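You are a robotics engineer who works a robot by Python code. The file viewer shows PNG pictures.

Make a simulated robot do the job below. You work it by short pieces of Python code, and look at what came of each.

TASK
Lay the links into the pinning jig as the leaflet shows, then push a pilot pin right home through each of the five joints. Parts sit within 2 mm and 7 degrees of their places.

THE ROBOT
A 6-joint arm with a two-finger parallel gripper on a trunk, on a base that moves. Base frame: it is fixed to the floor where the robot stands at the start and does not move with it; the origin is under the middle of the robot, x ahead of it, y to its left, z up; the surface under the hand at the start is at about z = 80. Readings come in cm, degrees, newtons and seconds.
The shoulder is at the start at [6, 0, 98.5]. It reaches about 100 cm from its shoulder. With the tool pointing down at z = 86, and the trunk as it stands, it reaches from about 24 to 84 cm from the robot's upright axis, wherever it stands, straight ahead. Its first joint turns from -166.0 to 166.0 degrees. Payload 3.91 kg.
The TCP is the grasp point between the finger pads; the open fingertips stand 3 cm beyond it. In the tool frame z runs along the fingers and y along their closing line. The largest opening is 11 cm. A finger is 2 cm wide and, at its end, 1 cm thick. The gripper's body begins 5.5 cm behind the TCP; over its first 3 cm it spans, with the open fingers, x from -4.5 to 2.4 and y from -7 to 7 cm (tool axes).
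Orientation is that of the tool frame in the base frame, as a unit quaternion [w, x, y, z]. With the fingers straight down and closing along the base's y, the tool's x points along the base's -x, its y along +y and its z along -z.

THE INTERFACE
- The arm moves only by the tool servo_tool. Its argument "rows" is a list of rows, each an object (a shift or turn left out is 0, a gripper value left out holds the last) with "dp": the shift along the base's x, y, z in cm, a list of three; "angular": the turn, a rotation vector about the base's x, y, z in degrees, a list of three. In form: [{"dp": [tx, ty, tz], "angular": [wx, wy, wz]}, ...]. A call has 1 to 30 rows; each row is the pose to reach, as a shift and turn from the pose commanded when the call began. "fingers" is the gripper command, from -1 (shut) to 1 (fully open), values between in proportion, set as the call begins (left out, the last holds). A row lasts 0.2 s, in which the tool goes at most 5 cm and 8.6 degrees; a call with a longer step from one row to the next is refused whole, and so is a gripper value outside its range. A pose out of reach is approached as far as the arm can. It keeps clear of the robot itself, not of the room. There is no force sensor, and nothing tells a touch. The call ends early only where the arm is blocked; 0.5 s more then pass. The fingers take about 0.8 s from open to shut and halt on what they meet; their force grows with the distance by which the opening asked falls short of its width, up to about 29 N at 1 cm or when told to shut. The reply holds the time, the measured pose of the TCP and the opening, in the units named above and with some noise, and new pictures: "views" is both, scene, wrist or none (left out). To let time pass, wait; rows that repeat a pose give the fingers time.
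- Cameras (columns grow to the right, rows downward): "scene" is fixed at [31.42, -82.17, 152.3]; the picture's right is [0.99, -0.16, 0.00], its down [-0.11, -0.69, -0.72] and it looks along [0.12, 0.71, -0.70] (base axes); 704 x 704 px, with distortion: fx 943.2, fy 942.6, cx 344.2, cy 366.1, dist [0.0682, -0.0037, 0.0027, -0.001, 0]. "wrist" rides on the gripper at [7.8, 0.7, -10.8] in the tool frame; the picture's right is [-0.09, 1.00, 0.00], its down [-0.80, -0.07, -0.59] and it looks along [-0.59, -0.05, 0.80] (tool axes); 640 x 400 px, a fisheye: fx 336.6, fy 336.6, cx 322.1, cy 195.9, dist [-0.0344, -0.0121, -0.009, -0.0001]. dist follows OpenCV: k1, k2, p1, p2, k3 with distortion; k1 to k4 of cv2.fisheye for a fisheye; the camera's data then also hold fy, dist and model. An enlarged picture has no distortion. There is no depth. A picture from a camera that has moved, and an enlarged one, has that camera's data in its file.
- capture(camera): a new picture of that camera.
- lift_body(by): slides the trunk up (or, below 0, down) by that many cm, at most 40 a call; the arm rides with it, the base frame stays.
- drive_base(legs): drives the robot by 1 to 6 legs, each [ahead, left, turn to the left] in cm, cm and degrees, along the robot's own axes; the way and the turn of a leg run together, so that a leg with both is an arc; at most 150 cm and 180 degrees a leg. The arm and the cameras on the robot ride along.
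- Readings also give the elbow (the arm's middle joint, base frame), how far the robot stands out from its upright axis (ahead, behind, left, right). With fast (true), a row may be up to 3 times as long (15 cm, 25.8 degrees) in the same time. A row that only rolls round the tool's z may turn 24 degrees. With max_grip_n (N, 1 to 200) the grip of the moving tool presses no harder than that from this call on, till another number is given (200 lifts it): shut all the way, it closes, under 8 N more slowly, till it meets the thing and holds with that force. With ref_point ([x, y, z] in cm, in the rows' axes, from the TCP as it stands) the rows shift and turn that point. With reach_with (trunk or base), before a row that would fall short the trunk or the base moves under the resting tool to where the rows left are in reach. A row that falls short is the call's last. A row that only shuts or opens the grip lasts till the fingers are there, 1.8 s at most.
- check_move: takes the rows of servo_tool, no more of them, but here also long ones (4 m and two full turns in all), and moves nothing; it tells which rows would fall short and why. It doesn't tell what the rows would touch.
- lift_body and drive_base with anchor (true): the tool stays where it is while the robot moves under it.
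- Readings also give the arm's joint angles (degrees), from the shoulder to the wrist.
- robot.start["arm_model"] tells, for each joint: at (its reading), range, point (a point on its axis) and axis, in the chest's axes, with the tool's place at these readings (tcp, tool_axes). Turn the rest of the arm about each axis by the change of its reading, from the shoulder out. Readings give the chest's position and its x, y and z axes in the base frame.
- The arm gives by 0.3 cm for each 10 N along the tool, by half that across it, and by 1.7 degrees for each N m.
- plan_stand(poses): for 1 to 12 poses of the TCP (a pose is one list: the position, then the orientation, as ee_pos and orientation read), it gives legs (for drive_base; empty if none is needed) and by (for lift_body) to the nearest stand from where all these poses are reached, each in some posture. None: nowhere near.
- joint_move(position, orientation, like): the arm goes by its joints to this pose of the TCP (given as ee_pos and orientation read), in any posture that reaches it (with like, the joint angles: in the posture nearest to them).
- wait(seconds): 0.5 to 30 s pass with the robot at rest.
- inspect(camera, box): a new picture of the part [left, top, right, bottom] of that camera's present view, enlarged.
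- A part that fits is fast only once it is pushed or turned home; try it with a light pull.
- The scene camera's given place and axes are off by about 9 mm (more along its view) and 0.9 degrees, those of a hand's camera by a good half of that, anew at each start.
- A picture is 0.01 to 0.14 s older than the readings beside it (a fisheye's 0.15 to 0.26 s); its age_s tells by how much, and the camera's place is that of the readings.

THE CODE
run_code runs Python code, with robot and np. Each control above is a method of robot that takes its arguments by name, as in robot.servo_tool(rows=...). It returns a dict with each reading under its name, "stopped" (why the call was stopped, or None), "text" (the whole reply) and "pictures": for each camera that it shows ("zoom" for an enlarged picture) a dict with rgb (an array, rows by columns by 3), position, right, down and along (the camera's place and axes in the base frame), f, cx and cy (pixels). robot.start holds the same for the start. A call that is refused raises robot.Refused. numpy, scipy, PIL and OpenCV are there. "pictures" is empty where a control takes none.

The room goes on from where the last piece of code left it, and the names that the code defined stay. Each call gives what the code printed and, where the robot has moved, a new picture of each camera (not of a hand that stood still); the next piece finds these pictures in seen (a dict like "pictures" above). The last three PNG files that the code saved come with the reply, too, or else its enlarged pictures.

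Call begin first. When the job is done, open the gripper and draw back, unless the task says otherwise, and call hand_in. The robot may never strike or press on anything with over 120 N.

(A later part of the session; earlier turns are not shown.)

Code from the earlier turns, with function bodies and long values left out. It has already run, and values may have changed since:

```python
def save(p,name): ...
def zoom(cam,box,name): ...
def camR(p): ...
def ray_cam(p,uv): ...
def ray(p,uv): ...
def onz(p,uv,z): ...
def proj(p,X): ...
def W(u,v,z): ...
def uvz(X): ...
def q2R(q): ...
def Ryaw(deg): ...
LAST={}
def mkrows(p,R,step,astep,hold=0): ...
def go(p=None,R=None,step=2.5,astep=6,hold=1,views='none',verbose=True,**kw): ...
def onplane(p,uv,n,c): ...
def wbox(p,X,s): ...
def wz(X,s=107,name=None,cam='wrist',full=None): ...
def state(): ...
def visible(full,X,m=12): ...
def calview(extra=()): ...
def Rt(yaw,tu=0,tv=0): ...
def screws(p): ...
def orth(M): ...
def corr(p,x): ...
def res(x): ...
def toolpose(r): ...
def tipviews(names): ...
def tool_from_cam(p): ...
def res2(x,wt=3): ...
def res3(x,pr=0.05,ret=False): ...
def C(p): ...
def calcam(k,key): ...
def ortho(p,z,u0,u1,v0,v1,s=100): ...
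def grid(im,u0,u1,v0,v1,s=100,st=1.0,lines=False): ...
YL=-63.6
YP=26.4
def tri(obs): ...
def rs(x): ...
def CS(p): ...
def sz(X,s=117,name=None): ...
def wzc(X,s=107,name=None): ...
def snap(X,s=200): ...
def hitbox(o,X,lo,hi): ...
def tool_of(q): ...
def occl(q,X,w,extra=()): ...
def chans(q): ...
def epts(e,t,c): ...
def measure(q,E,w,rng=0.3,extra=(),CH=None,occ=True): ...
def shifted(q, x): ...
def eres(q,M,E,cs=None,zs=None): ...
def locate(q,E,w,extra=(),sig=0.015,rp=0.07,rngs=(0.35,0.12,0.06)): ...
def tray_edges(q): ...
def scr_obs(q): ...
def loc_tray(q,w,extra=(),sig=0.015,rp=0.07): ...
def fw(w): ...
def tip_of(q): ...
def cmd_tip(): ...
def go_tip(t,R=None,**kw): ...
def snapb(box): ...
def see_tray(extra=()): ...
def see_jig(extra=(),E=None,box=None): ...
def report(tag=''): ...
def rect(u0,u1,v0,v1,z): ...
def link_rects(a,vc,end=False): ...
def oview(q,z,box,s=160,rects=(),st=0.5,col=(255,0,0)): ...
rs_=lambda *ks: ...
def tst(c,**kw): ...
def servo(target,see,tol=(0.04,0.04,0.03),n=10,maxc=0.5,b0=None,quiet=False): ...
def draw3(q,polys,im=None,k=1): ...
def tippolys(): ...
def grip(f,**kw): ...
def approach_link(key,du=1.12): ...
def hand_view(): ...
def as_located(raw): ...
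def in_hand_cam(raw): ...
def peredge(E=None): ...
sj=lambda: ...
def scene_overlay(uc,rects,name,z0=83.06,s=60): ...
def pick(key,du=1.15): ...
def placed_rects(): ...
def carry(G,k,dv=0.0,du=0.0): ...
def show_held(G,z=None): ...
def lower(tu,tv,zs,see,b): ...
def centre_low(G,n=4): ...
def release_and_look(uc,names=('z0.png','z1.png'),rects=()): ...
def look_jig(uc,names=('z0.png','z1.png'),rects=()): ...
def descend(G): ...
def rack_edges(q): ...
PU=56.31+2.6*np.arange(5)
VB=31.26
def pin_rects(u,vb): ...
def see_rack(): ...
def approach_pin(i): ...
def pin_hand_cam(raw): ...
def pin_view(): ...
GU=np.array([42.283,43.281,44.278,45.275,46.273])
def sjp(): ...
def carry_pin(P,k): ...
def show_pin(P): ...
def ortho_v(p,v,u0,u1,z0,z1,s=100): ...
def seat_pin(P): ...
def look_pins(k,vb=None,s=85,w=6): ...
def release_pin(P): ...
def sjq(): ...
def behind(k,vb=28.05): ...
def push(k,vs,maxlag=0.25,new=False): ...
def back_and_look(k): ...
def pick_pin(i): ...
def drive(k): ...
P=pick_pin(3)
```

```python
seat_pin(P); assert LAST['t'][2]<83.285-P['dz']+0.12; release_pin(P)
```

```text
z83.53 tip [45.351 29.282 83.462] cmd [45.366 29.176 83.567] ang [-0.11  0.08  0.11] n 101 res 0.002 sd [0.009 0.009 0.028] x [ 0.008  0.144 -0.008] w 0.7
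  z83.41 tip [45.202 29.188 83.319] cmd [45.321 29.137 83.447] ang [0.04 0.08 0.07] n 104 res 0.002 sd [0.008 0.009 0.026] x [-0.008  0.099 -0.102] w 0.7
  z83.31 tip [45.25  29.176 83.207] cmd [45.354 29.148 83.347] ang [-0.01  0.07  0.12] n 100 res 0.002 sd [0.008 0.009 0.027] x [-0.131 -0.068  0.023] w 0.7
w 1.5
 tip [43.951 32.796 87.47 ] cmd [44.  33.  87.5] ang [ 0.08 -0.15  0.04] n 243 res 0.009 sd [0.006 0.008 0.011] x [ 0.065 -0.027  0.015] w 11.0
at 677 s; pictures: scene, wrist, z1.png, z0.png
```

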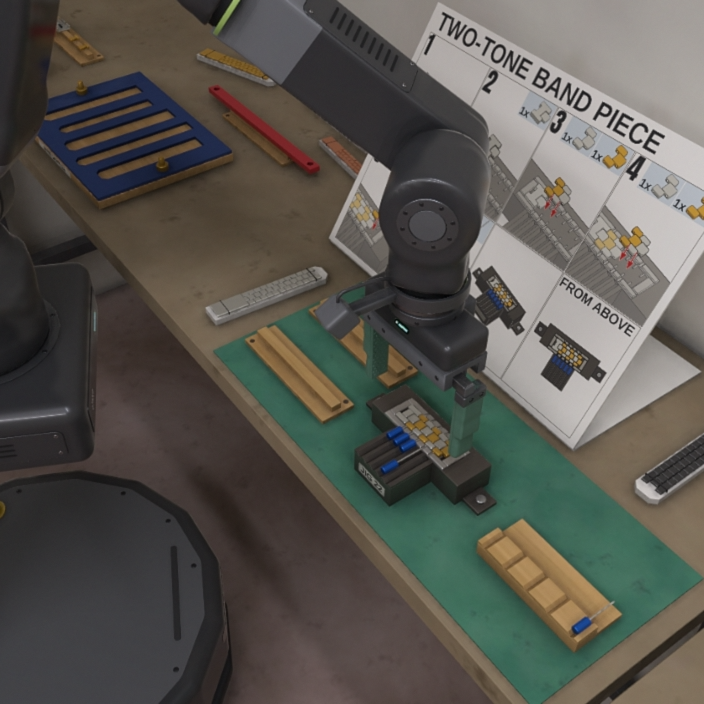

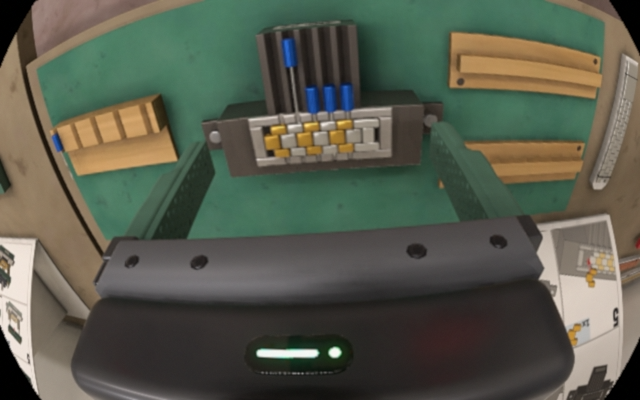

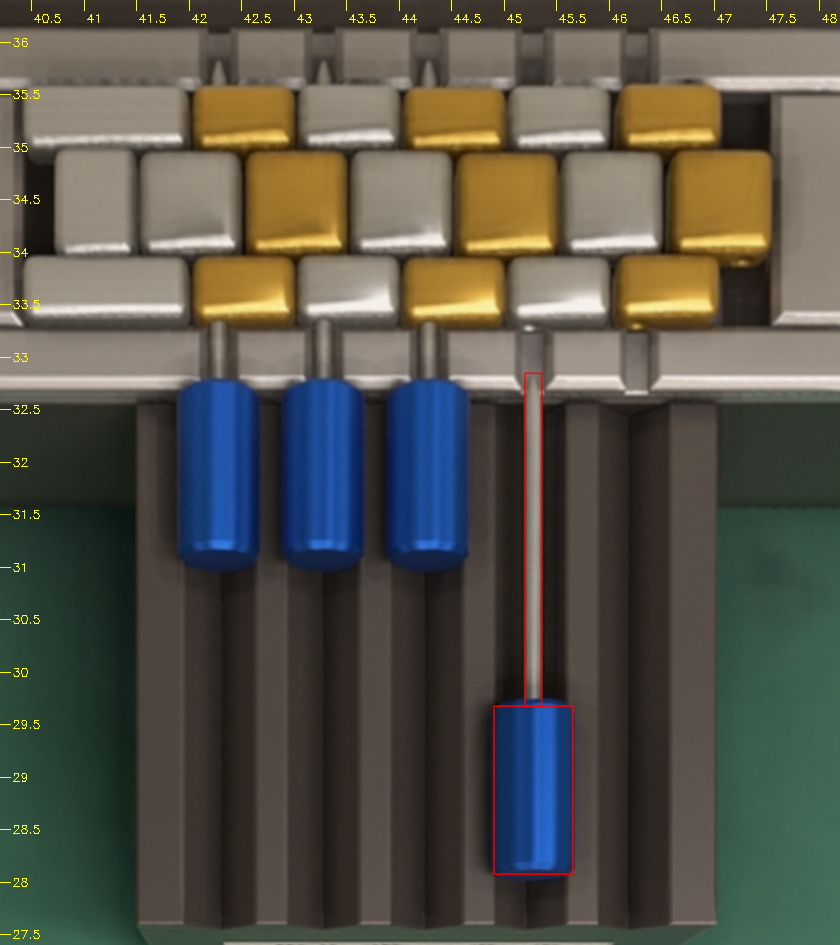

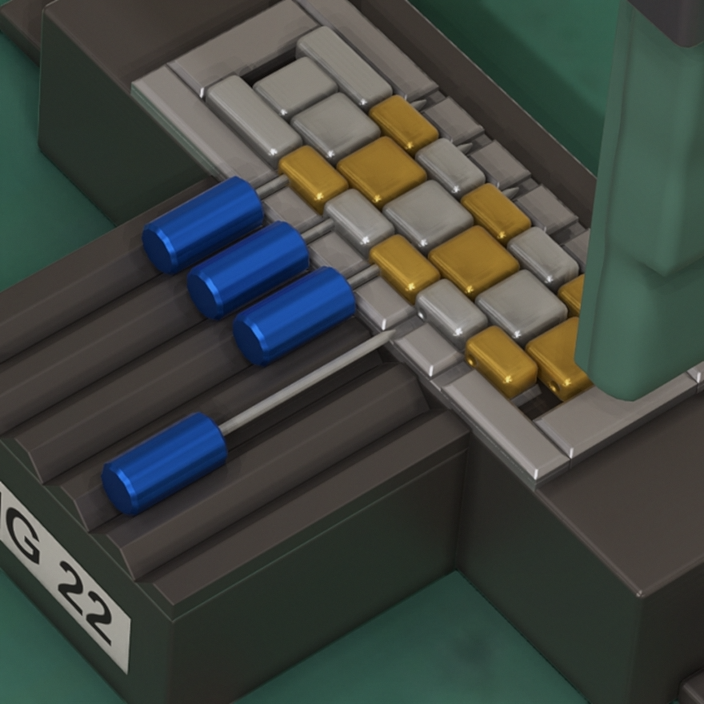

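```python
drive(3)
```

```text
w 0.02
 tip [45.14  26.741 84.299] cmd [45.275 26.61  84.31 ] ang [-0.16  0.23  0.05] n 81 res 0.002 sd [0.011 0.012 0.032] x [-0.04   0.157 -0.012] w 0.02
 tip [45.286 26.504 83.604] cmd [45.41  26.479 83.621] ang [-0.11  0.18  0.08] n 80 res 0.003 sd [0.011 0.012 0.031] x [ 0.004  0.052 -0.156] w 0.02
   tip [45.297 26.476 83.341] cmd [45.404 26.532 83.323] ang [-0.18  0.16  0.02] n 80 res 0.004 sd [0.01  0.013 0.031] x [-0.103  0.047  0.02 ] w 0.02
   tip [45.269 26.594 83.223] cmd [45.391 26.611 83.305] ang [-0.21  0.13  0.07] n 79 res 0.004 sd [0.011 0.012 0.031] x [-0.083  0.141  0.036] w 0.02
   tip [45.272 26.595 83.224] cmd [45.394 26.618 83.344] ang [-0.21  0.13  0.07] n 80 res 0.003 sd [0.01  0.012 0.03 ] x [-0.08   0.141  0.037] w 0.02
   tip [45.303 26.64  83.26 ] cmd [45.395 26.624 83.378] ang [-0.21  0.13  0.06] n 81 res 0.004 sd [0.01  0.012 0.03 ] x [-0.081  0.146  0.033] w 0.02
  v26.90 tip [45.299 27.012 83.306] lag -0.11 ang [-0.18  0.2   0.06] 79 0.002 [0.01  0.012 0.031]
  v27.10 tip [45.266 27.264 83.347] lag -0.16 ang [-0.19  0.2   0.06] 83 0.002 [0.01  0.011 0.03 ]
  v27.30 tip [45.254 27.381 83.288] lag -0.08 ang [-0.13  0.15  0.04] 82 0.003 [0.01  0.011 0.03 ]
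  v27.50 tip [45.296 27.579 83.225] lag -0.08 ang [-0.14  0.15  0.01] 84 0.003 [0.009 0.011 0.029]
  v27.70 tip [45.276 27.687 83.376] lag 0.01 ang [-0.18  0.13  0.01] 92 0.003 [0.009 0.011 0.029]
  v27.90 tip [45.245 27.949 83.305] lag -0.05 ang [-0.12  0.17  0.03] 96 0.003 [0.009 0.01  0.028]
  v28.10 tip [45.268 28.05  83.31 ] lag 0.05 ang [-0.11  0.21  0.04] 98 0.002 [0.008 0.01  0.028]
  v28.30 tip [45.363 28.364 83.306] lag -0.06 ang [-0.21  0.15  0.05] 104 0.003 [0.008 0.01  0.027]
  v28.50 tip [45.262 28.534 83.327] lag -0.03 ang [-0.08  0.14  0.01] 111 0.002 [0.007 0.009 0.023]
  v28.70 tip [45.234 28.806 83.26 ] lag -0.11 ang [-0.14  0.16  0.03] 111 0.002 [0.007 0.008 0.022]
  v28.90 tip [45.14  28.988 83.31 ] lag -0.09 ang [-0.2   0.13  0.01] 110 0.002 [0.007 0.008 0.022]
  v29.10 tip [45.283 29.169 83.255] lag -0.07 ang [-0.2   0.14  0.04] 115 0.002 [0.006 0.008 0.021]
  v29.30 tip [45.308 29.343 83.315] lag -0.04 ang [-0.23  0.15  0.02] 117 0.002 [0.006 0.007 0.021]
  v29.50 tip [45.289 29.464 83.346] lag 0.04 ang [-0.07  0.13  0.02] 116 0.002 [0.006 0.007 0.021]
  v29.70 tip [45.244 29.809 83.297] lag -0.11 ang [-0.16  0.1   0.02] 125 0.002 [0.005 0.007 0.019]
  v29.90 tip [45.232 29.935 83.325] lag -0.04 ang [-0.17  0.14 -0.  ] 129 0.002 [0.005 0.007 0.019]
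  v30.00 tip [45.223 30.056 83.36 ] lag -0.06 ang [-0.22  0.11  0.  ] 133 0.003 [0.005 0.006 0.018]
  v30.10 tip [45.277 30.069 83.382] lag 0.03 ang [-0.41  0.24 -0.02] 135 0.003 [0.005 0.006 0.018]
  v30.20 tip [45.289 30.079 83.364] lag 0.12 ang [-0.64  0.26 -0.07] 134 0.003 [0.005 0.006 0.019]
  v30.30 tip [45.288 30.079 83.365] lag 0.22 ang [-0.66  0.26 -0.06] 136 0.003 [0.005 0.006 0.018]
resistance
 tip [43.725 36.103 87.442] cmd [44.  36.  87.5] ang [-0.12  0.03 -0.08] n 206 res 0.006 sd [0.007 0.009 0.015] x [ 0.128  0.012 -0.073] w 11.02
at 720 s; pictures: scene, wrist, z1.png, z0.png
```

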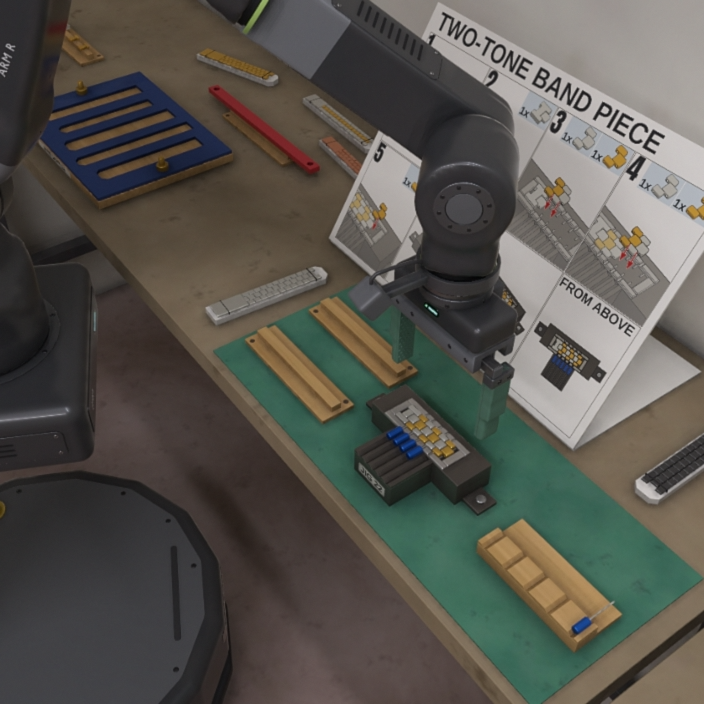

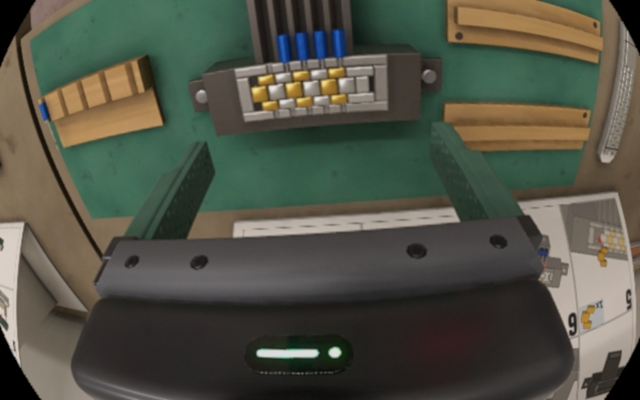

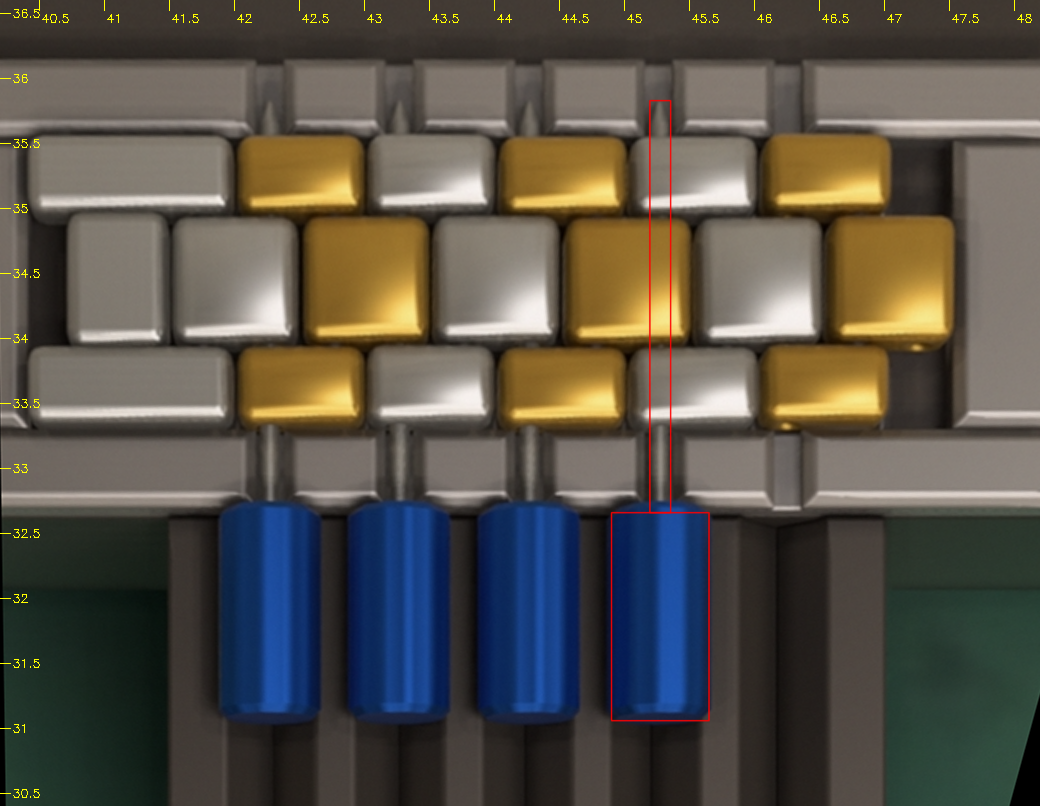

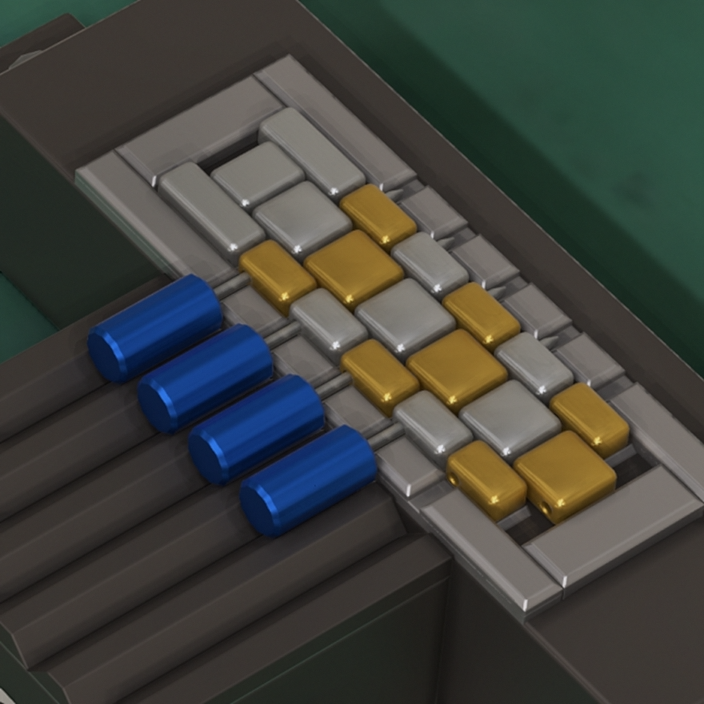

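```python
def approach_pin(i,wo=1.35):
    tgt=np.array([PU[i],VB+1.12,82.05])
    go_tip([*cmd_tip()[:2],max(85.3,cmd_tip()[2])],verbose=False)
    go_tip([tgt[0],tgt[1],85.3],Rt(YP),fingers=fw(wo),max_grip_n=200,verbose=False,hold=2); print('w',grip(fw(wo)))
    go_tip(tgt+[0,0,1.0],step=1,verbose=False); see_rack(); report(); b=LAST['t']-cmd_tip()
    assert np.abs(b).max()<0.4 and LAST['res']<0.012
    go_tip(tgt-b+[0,0,0.65],step=0.4,verbose=False); see_rack(); report(); b=(b+LAST['t']-cmd_tip())/2
    go_tip(tgt-b,step=0.3,verbose=False)
    return servo(tgt,see_rack,tol=(0.05,0.08,0.05),b0=b,n=8)
P=pick_pin(4); carry_pin(P,4)
```

```text
w 1.38
 tip [66.711 32.468 83.015] cmd [66.71 32.38 83.05] ang [-0.05  0.38 -0.1 ] n 57 res 0.001 sd [0.017 0.013 0.025] x [0.017 0.035 0.05 ] w 1.38
 tip [66.675 32.352 82.719] cmd [66.709 32.292 82.735] ang [-0.01  0.36 -0.11] n 55 res 0.001 sd [0.021 0.014 0.03 ] x [ 0.044 -0.024  0.047] w 1.38
   tip [66.581 32.388 82.097] cmd [66.727 32.306 82.075] ang [-0.03  0.25 -0.14] n 55 res 0.001 sd [0.021 0.014 0.029] x [-0.028  0.036 -0.013] w 1.38
   tip [66.626 32.348 82.075] cmd [66.802 32.301 82.048] ang [-0.03  0.25 -0.15] n 55 res 0.001 sd [0.021 0.014 0.029] x [ 0.015 -0.004 -0.035] w 1.38
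   tip [66.686 32.312 82.049] cmd [66.841 32.316 82.036] ang [ 0.01  0.3  -0.09] n 55 res 0.002 sd [0.021 0.014 0.029] x [0.056 0.07  0.065] w 1.38
w 0.68
 tip [66.72  32.259 82.027] cmd [66.841 32.316 82.036] ang [ 0.03  0.09 -0.14] n 56 res 0.001 sd [0.021 0.014 0.028] x [-0.081  0.101  0.026] w 0.68
 tip [46.164 29.173 84.221] cmd [46.273 29.079 84.247] ang [-0.08  0.02 -0.15] n 121 res 0.002 sd [0.006 0.008 0.025] x [-0.075  0.085 -0.003] w 0.68
   tip [46.313 28.95  83.664] cmd [46.382 28.984 83.672] ang [ 0.01 -0.05 -0.08] n 114 res 0.003 sd [0.008 0.009 0.027] x [0.012 0.019 0.017] w 0.68
   tip [46.332 29.136 83.577] cmd [46.359 29.06  83.661] ang [ 0.    0.04 -0.12] n 115 res 0.002 sd [0.008 0.009 0.027] x [ 0.033  0.158 -0.099] w 0.68
   tip [46.208 29.093 83.616] cmd [46.332 29.034 83.693] ang [-0.04 -0.01 -0.15] n 113 res 0.002 sd [0.007 0.009 0.026] x [-0.014  0.002 -0.054] w 0.68
   tip [46.236 29.078 83.54 ] cmd [46.357 29.028 83.705] ang [-0.08 -0.02 -0.16] n 110 res 0.002 sd [0.008 0.009 0.027] x [-0.033  0.149  0.045] w 0.68
   tip [46.205 29.108 83.64 ] cmd [46.371 29.028 83.744] ang [-0.1   0.03 -0.12] n 112 res 0.002 sd [0.008 0.009 0.027] x [-0.137  0.12   0.009] w 0.68
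   tip [46.258 29.068 83.553] cmd [46.394 29.019 83.746] ang [-0.07  0.01 -0.16] n 111 res 0.002 sd [0.007 0.009 0.027] x [-0.084  0.078 -0.053] w 0.68
   tip [46.309 29.038 83.659] cmd [46.399 29.022 83.776] ang [-0.1   0.05 -0.12] n 112 res 0.002 sd [0.008 0.009 0.028] x [ 0.036  0.266 -0.042] w 0.68
at 746 s; pictures: scene, wrist, z2.png, z1.png, z0.png
```

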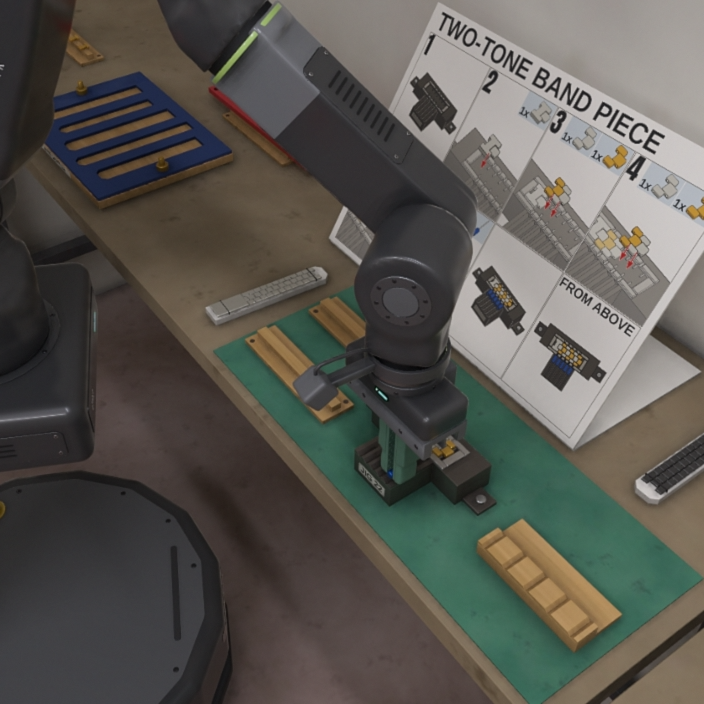

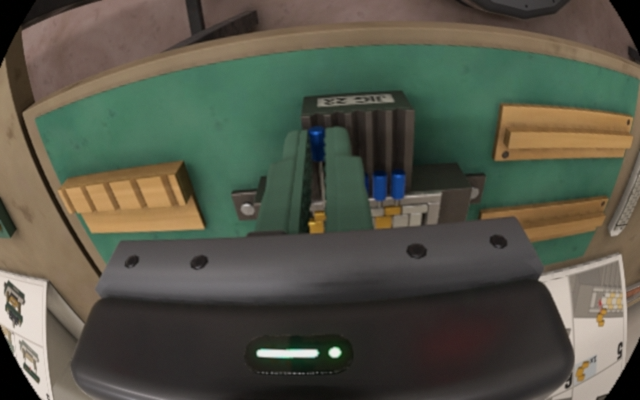

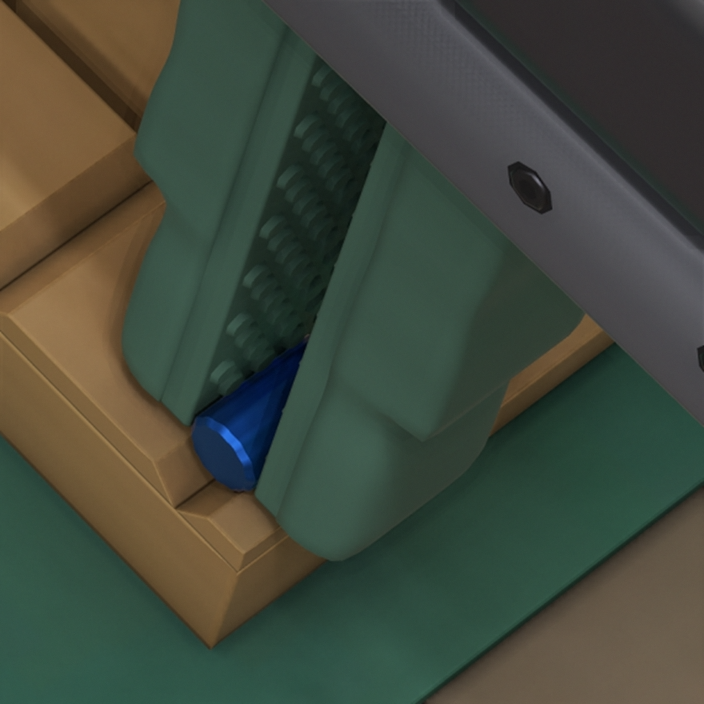

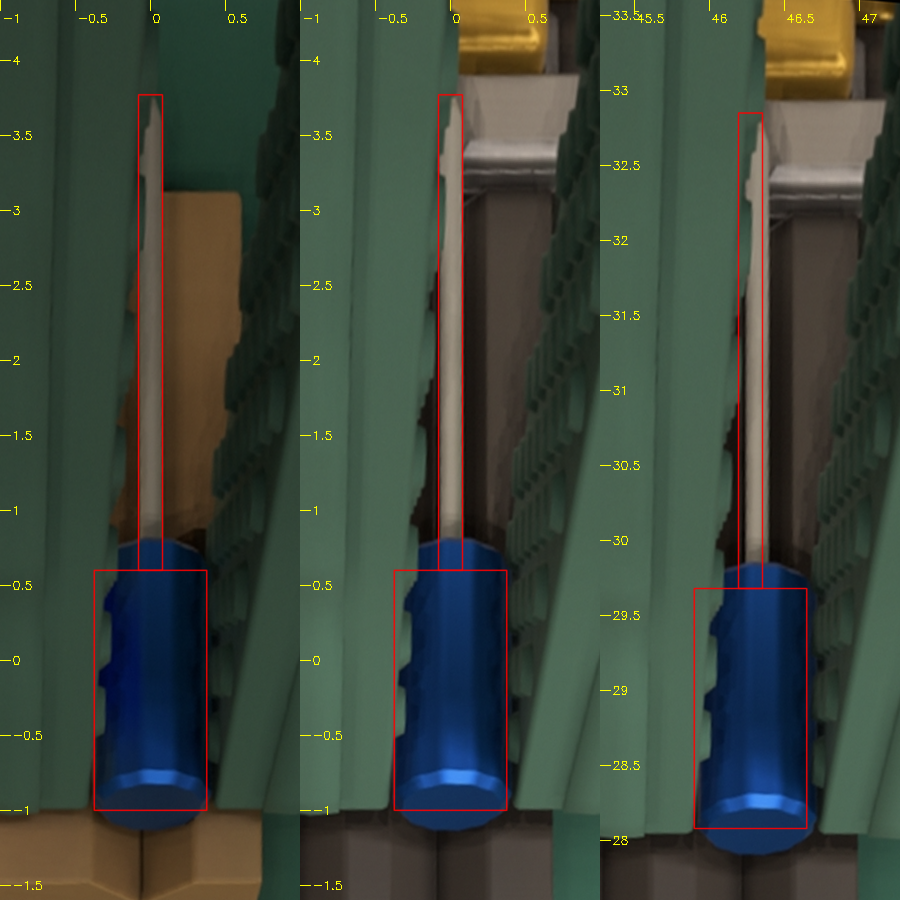

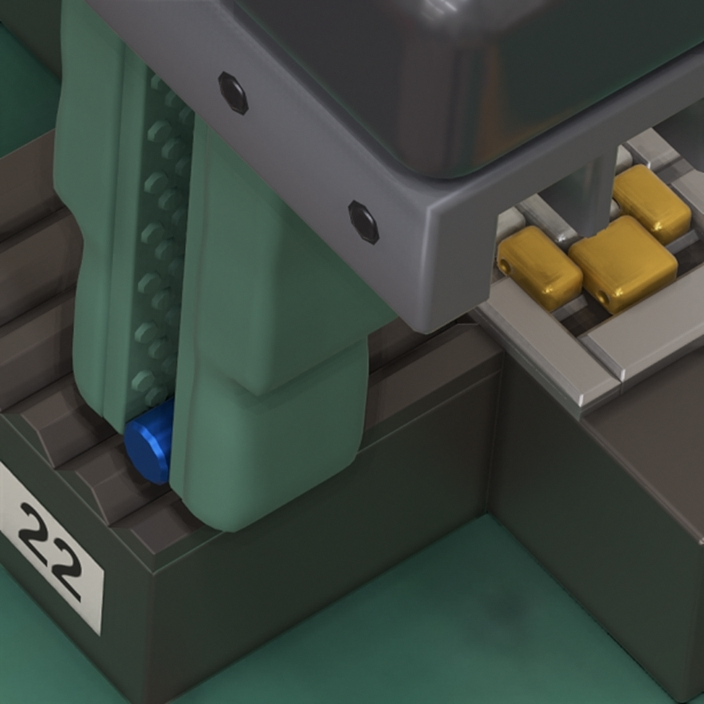

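```python
P['tv']+=0.04; seat_pin(P); assert LAST['t'][2]<83.285-P['dz']+0.12; release_pin(P)
```

```text
z83.53 tip [46.277 29.051 83.58 ] cmd [46.387 29.075 83.652] ang [-0.01 -0.   -0.15] n 110 res 0.002 sd [0.008 0.009 0.027] x [ 0.007  0.064 -0.025] w 0.68
  z83.41 tip [46.235 29.085 83.437] cmd [46.385 29.115 83.532] ang [-0.01  0.04 -0.13] n 113 res 0.002 sd [0.007 0.009 0.026] x [-0.036 -0.015  0.062] w 0.68
  z83.31 tip [46.267 29.135 83.324] cmd [46.402 29.13  83.432] ang [ 0.01 -0.01 -0.14] n 112 res 0.002 sd [0.008 0.009 0.026] x [ 0.04   0.043 -0.064] w 0.68
  z83.23 tip [46.27  29.137 83.241] cmd [46.404 29.124 83.352] ang [-0.04 -0.   -0.13] n 113 res 0.002 sd [0.007 0.009 0.026] x [-0.119  0.154  0.021] w 0.68
w 1.48
 tip [44.11  32.992 87.488] cmd [44.  33.  87.5] ang [-0.07 -0.1  -0.09] n 229 res 0.008 sd [0.006 0.009 0.011] x [-0.1    0.008 -0.066] w 10.95
at 755 s; pictures: scene, wrist, z1.png, z0.png
```

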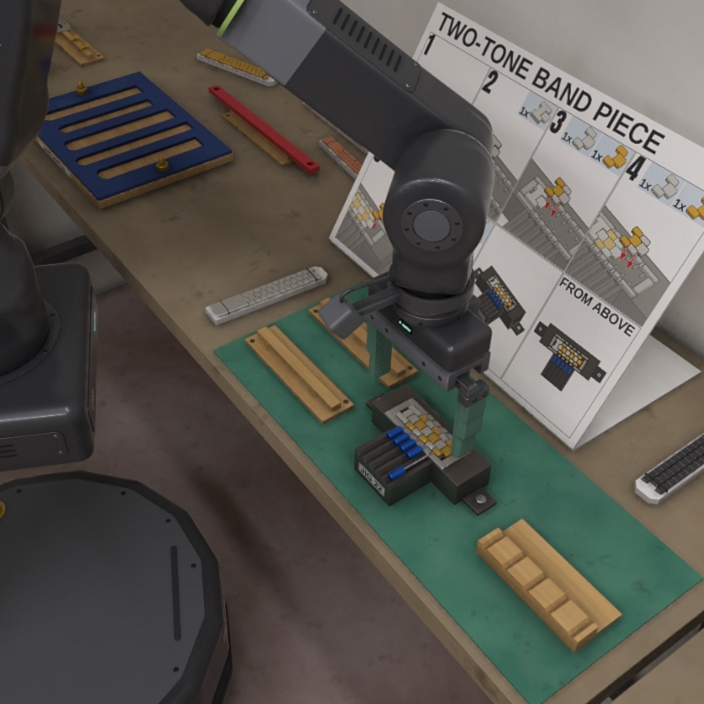

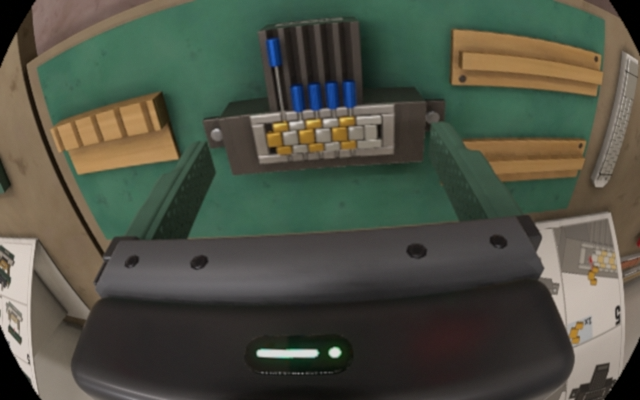

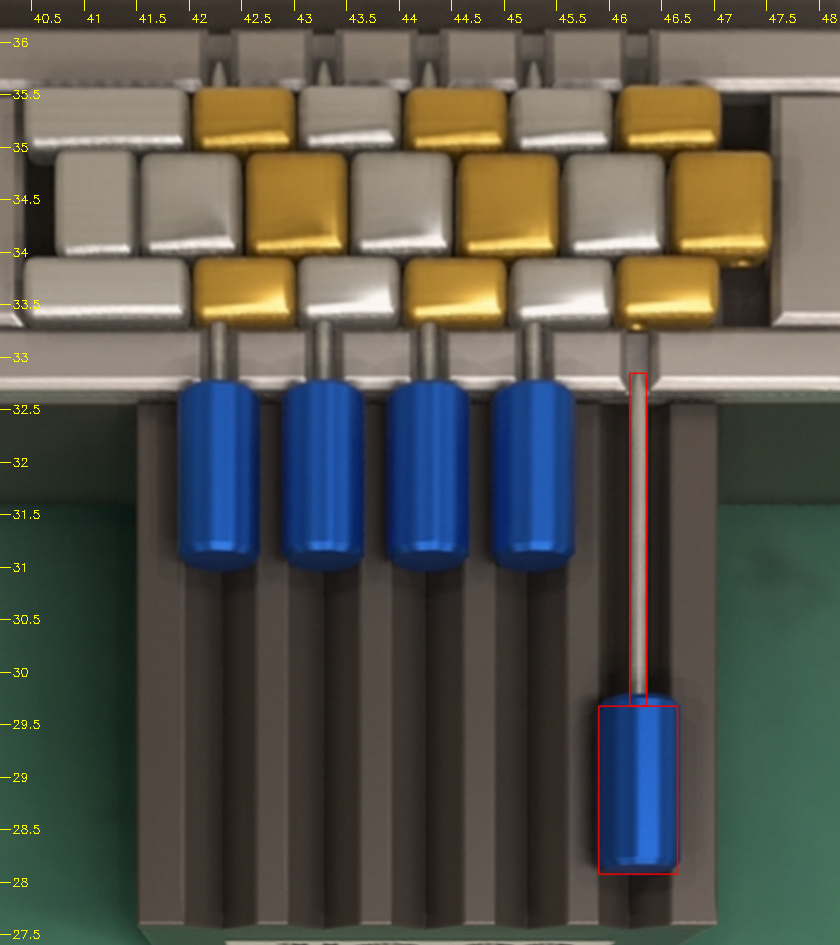

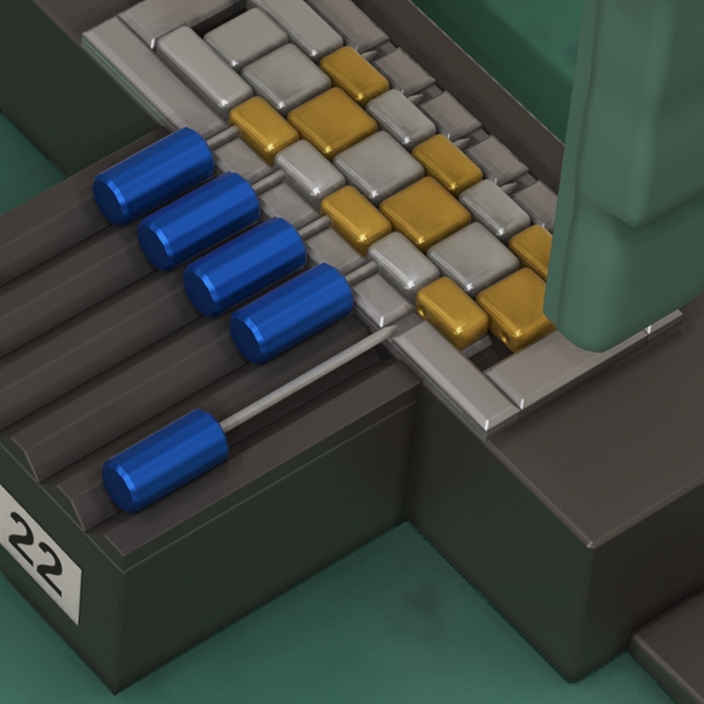

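```python
drive(4)
```

```text
w 0.01
 tip [46.118 26.605 84.17 ] cmd [46.273 26.61  84.31 ] ang [-0.09  0.08  0.04] n 96 res 0.003 sd [0.009 0.012 0.03 ] x [ 0.041  0.173 -0.113] w 0.01
 tip [46.357 26.696 83.695] cmd [46.428 26.615 83.75 ] ang [-0.09  0.09  0.04] n 102 res 0.003 sd [0.009 0.012 0.029] x [ 0.067  0.072 -0.007] w 0.01
   tip [46.309 26.717 83.37 ] cmd [46.386 26.572 83.408] ang [-0.12  0.1   0.04] n 97 res 0.004 sd [0.009 0.012 0.029] x [-0.003  0.165 -0.079] w 0.01
   tip [46.22  26.646 83.302] cmd [46.365 26.509 83.372] ang [-0.06  0.02  0.03] n 95 res 0.004 sd [0.009 0.012 0.03 ] x [-0.057  0.105 -0.127] w 0.01
  v26.90 tip [46.309 26.921 83.298] lag -0.02 ang [-0.07  0.07  0.06] 97 0.003 [0.009 0.012 0.029]
  v27.10 tip [46.272 27.123 83.331] lag -0.02 ang [-0.15  0.09  0.  ] 99 0.004 [0.009 0.011 0.029]
  v27.30 tip [46.319 27.265 83.255] lag 0.03 ang [-0.03  0.05 -0.01] 101 0.004 [0.008 0.011 0.029]
  v27.50 tip [46.202 27.459 83.184] lag 0.04 ang [0.03 0.14 0.07] 96 0.002 [0.008 0.011 0.029]
  v27.70 tip [46.319 27.75  83.311] lag -0.05 ang [-0.06  0.15  0.05] 107 0.002 [0.008 0.01  0.028]
  v27.90 tip [46.236 27.854 83.392] lag 0.05 ang [-0.06  0.    0.02] 107 0.004 [0.008 0.01  0.028]
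  v28.10 tip [46.225 28.02  83.399] lag 0.08 ang [-0.01  0.12  0.08] 107 0.002 [0.008 0.01  0.028]
  v28.30 tip [46.333 28.254 83.227] lag 0.05 ang [0.01 0.11 0.04] 112 0.002 [0.007 0.01  0.026]
  v28.50 tip [46.24  28.436 83.284] lag 0.06 ang [-0.1   0.07  0.01] 116 0.002 [0.007 0.009 0.026]
  v28.70 tip [46.319 28.678 83.321] lag 0.02 ang [-0.09  0.09  0.03] 118 0.002 [0.007 0.009 0.026]
  v28.90 tip [46.356 28.936 83.328] lag -0.04 ang [0.01 0.06 0.04] 122 0.002 [0.007 0.009 0.025]
  v29.10 tip [46.261 29.127 83.352] lag -0.03 ang [-0.01  0.09 -0.  ] 120 0.002 [0.007 0.008 0.025]
  v29.30 tip [46.267 29.261 83.365] lag 0.04 ang [-0.1   0.14  0.03] 121 0.002 [0.007 0.008 0.026]
  v29.50 tip [46.278 29.362 83.323] lag 0.14 ang [-0.08 -0.    0.03] 120 0.002 [0.007 0.008 0.025]
  v29.70 tip [46.314 29.6   83.277] lag 0.10 ang [ 0.01 -0.01 -0.02] 125 0.002 [0.006 0.008 0.024]
  v29.90 tip [46.262 29.768 83.186] lag 0.13 ang [0.04 0.05 0.02] 124 0.002 [0.006 0.008 0.024]
  v30.00 tip [46.287 29.877 83.195] lag 0.12 ang [-0.04  0.08  0.  ] 125 0.002 [0.006 0.007 0.024]
  v30.10 tip [46.278 30.011 83.324] lag 0.09 ang [-0.05  0.05 -0.02] 133 0.002 [0.005 0.007 0.022]
  v30.20 tip [46.299 30.064 83.337] lag 0.14 ang [-0.25  0.11 -0.01] 135 0.002 [0.005 0.007 0.023]
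  v30.30 tip [46.279 30.064 83.348] lag 0.24 ang [-0.27 -0.04 -0.03] 133 0.002 [0.005 0.007 0.022]
resistance
 tip [43.791 35.899 87.423] cmd [44.  36.  87.5] ang [-0.04 -0.13  0.02] n 204 res 0.007 sd [0.007 0.01  0.015] x [0.063 0.103 0.047] w 10.94
at 797 s; pictures: scene, wrist, z1.png, z0.png
```

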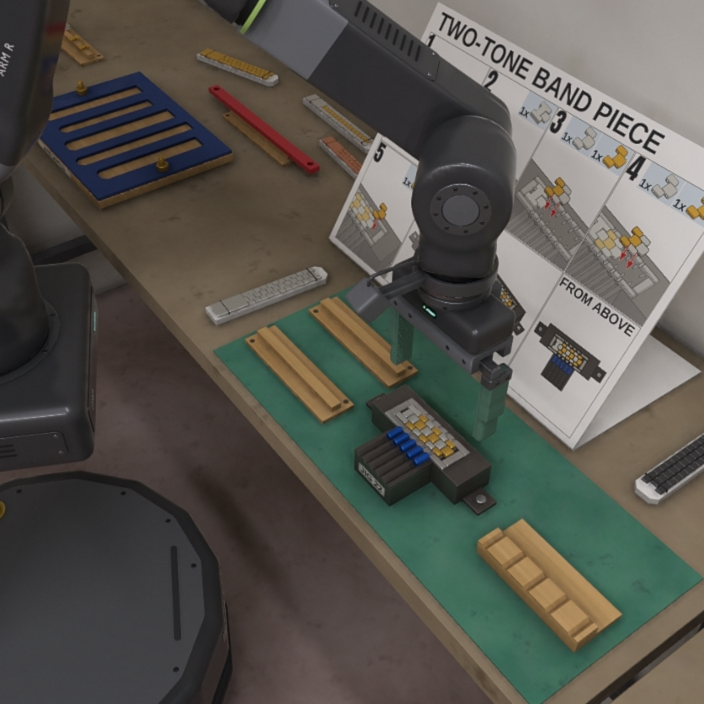

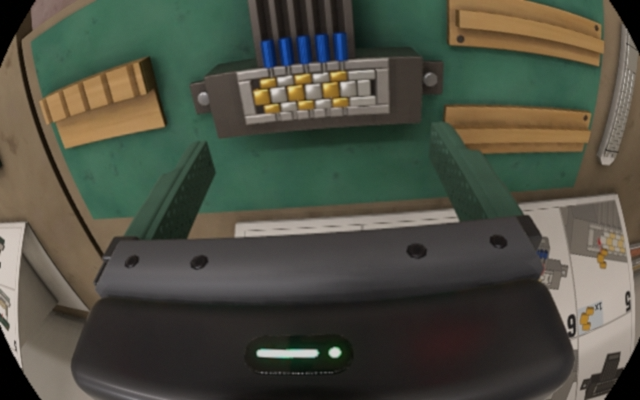

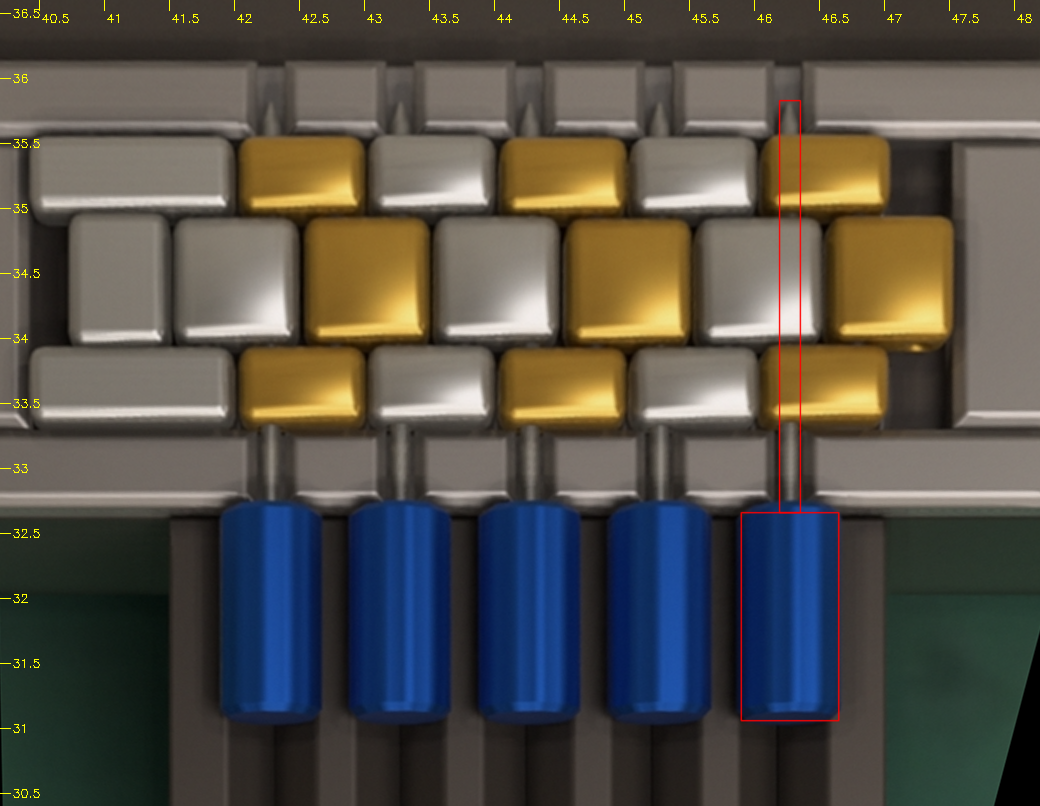

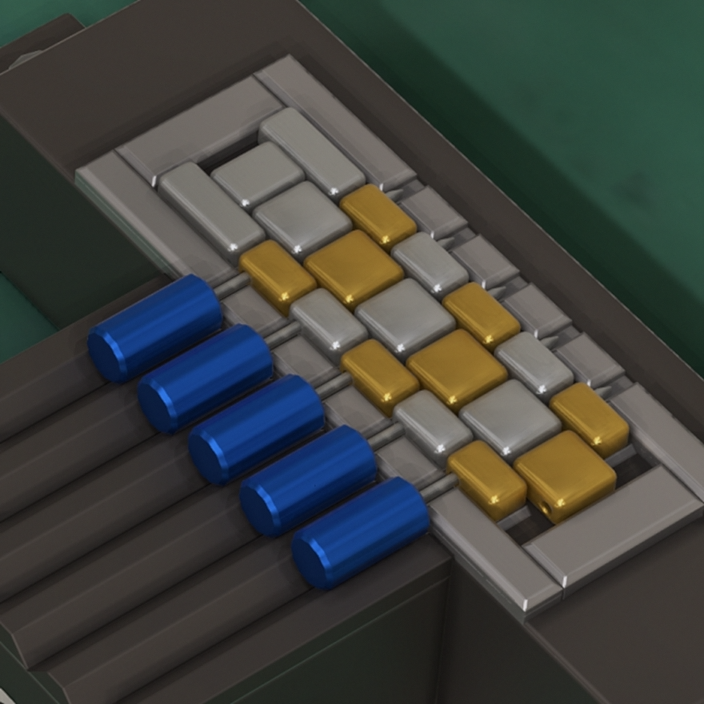

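```python
go_tip([46,31.7,88],Rt(YL)); see_jig(); report(); print(uvz(LAST['q']['position']))
q=as_located(wzc(W(44,33.6,83.3),130))
save(oview(q,83.285,(39.4,48.6,30.4,36.6),s=120,rects=[r for u in GU for r in pin_rects(u,31.06)[:1]]),'z0.png')
go_tip([40,31,98]); go_tip([24,29,103],Rt(-20)); r=robot.wait(seconds=2); print(r['ee_pos'],r['width'])
zoom('scene',[520,305,620,405],'z1.png'); zoom('scene',[365,380,490,505],'z2.png')
```

```text
t=800.4 uvz [45.892 31.634 91.14 ] err [-0.108 -0.066  0.14 ] aerr [-0.084  0.352 -0.253] w 10.94 stop None
 tip [45.816 31.69  88.063] cmd [46.  31.7 88. ] ang [-0.    0.29  0.02] n 150 res 0.004 sd [0.009 0.009 0.02 ] x [-0.039  0.053 -0.004] w 10.94
[ 38.175  32.581 102.454]
t=802.6 uvz [ 39.802  31.017 100.89 ] err [-0.198  0.017 -0.11 ] aerr [0.074 0.316 0.002] w 10.94 stop None
t=805.4 uvz [ 23.946  28.807 105.95 ] err [-0.054 -0.193 -0.05 ] aerr [ 0.048 -0.32  -0.036] w 10.94 stop None
[36.44, -8.64, 105.94] 10.94
at 807 s; pictures: scene, wrist, z0.png, z1.png, z2.png
```

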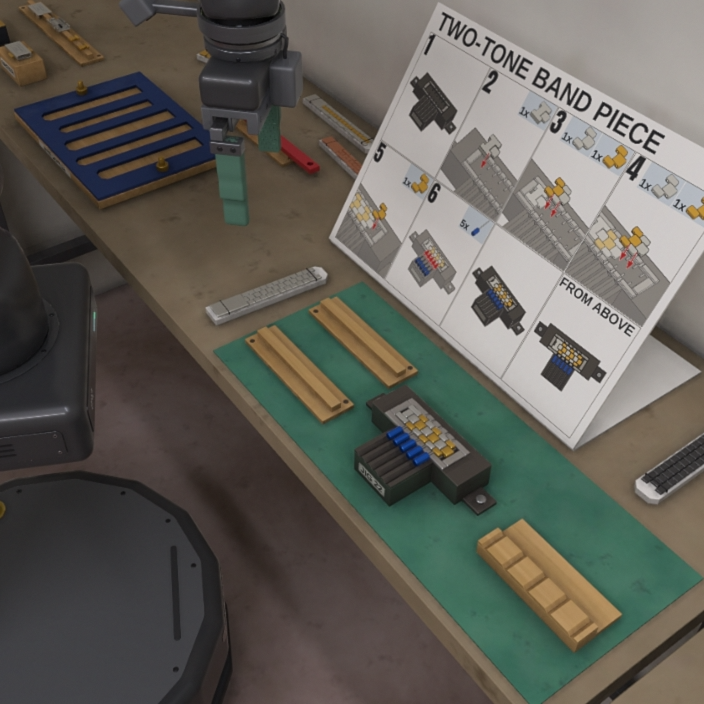

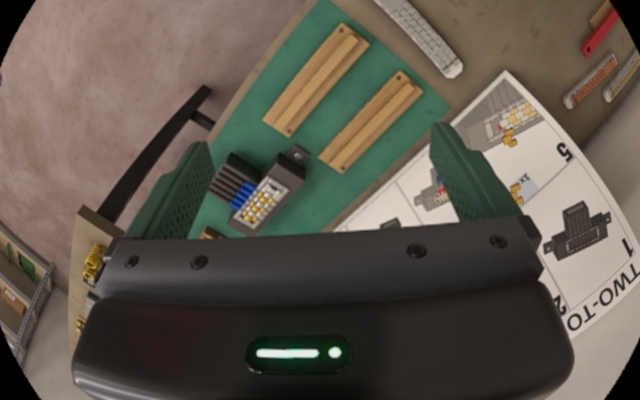

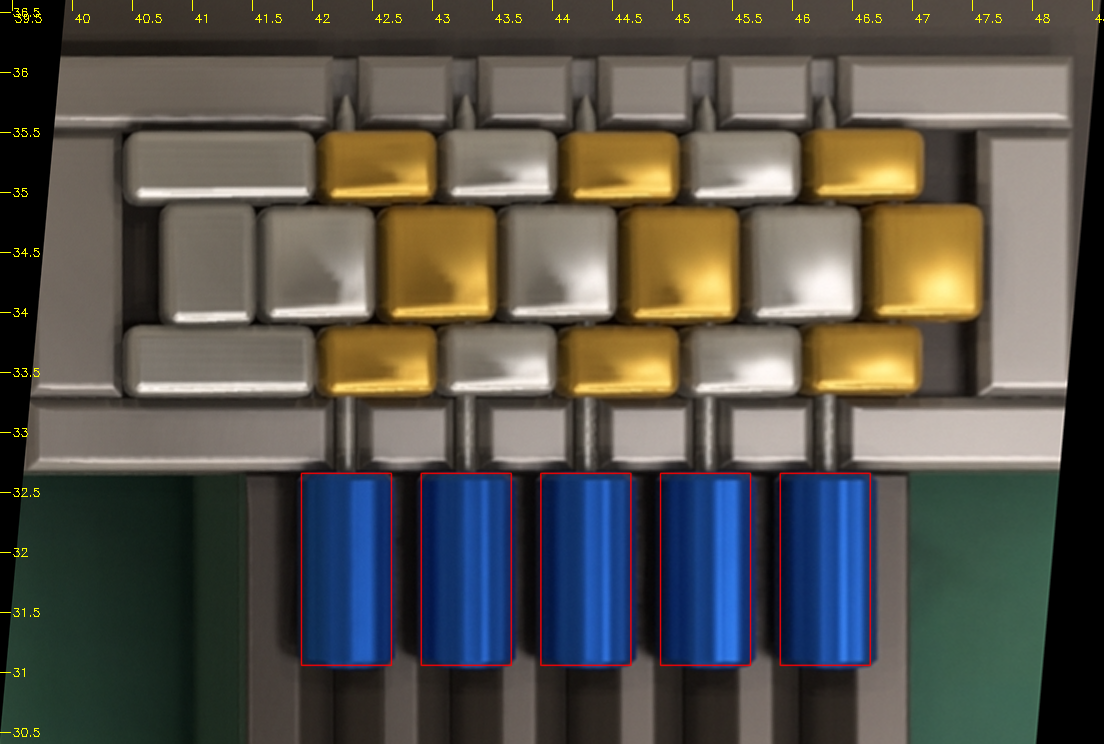

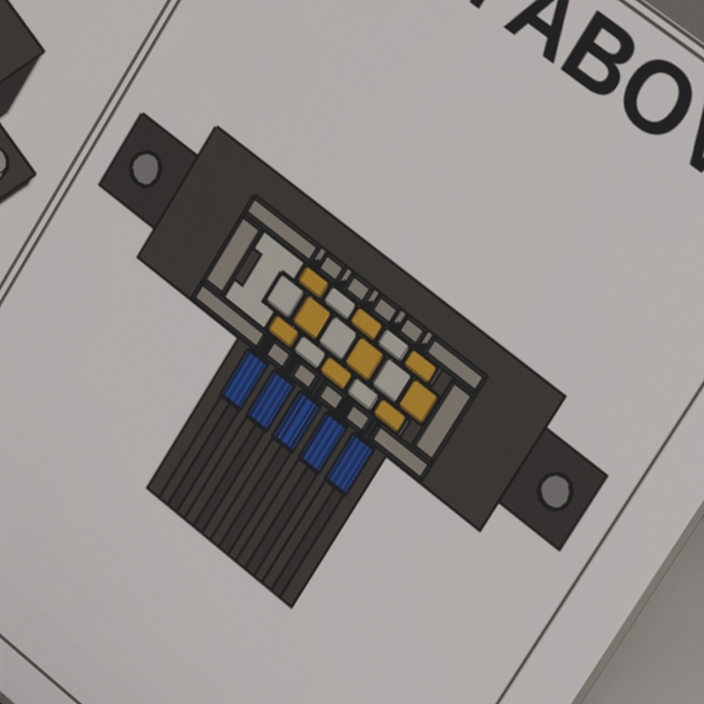

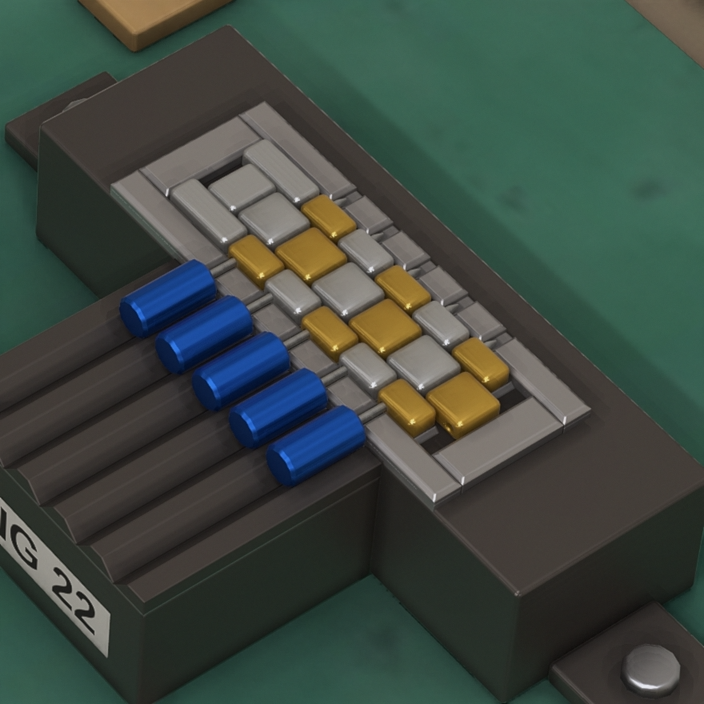

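Request:
hand_in()

```text
Handed in.
```

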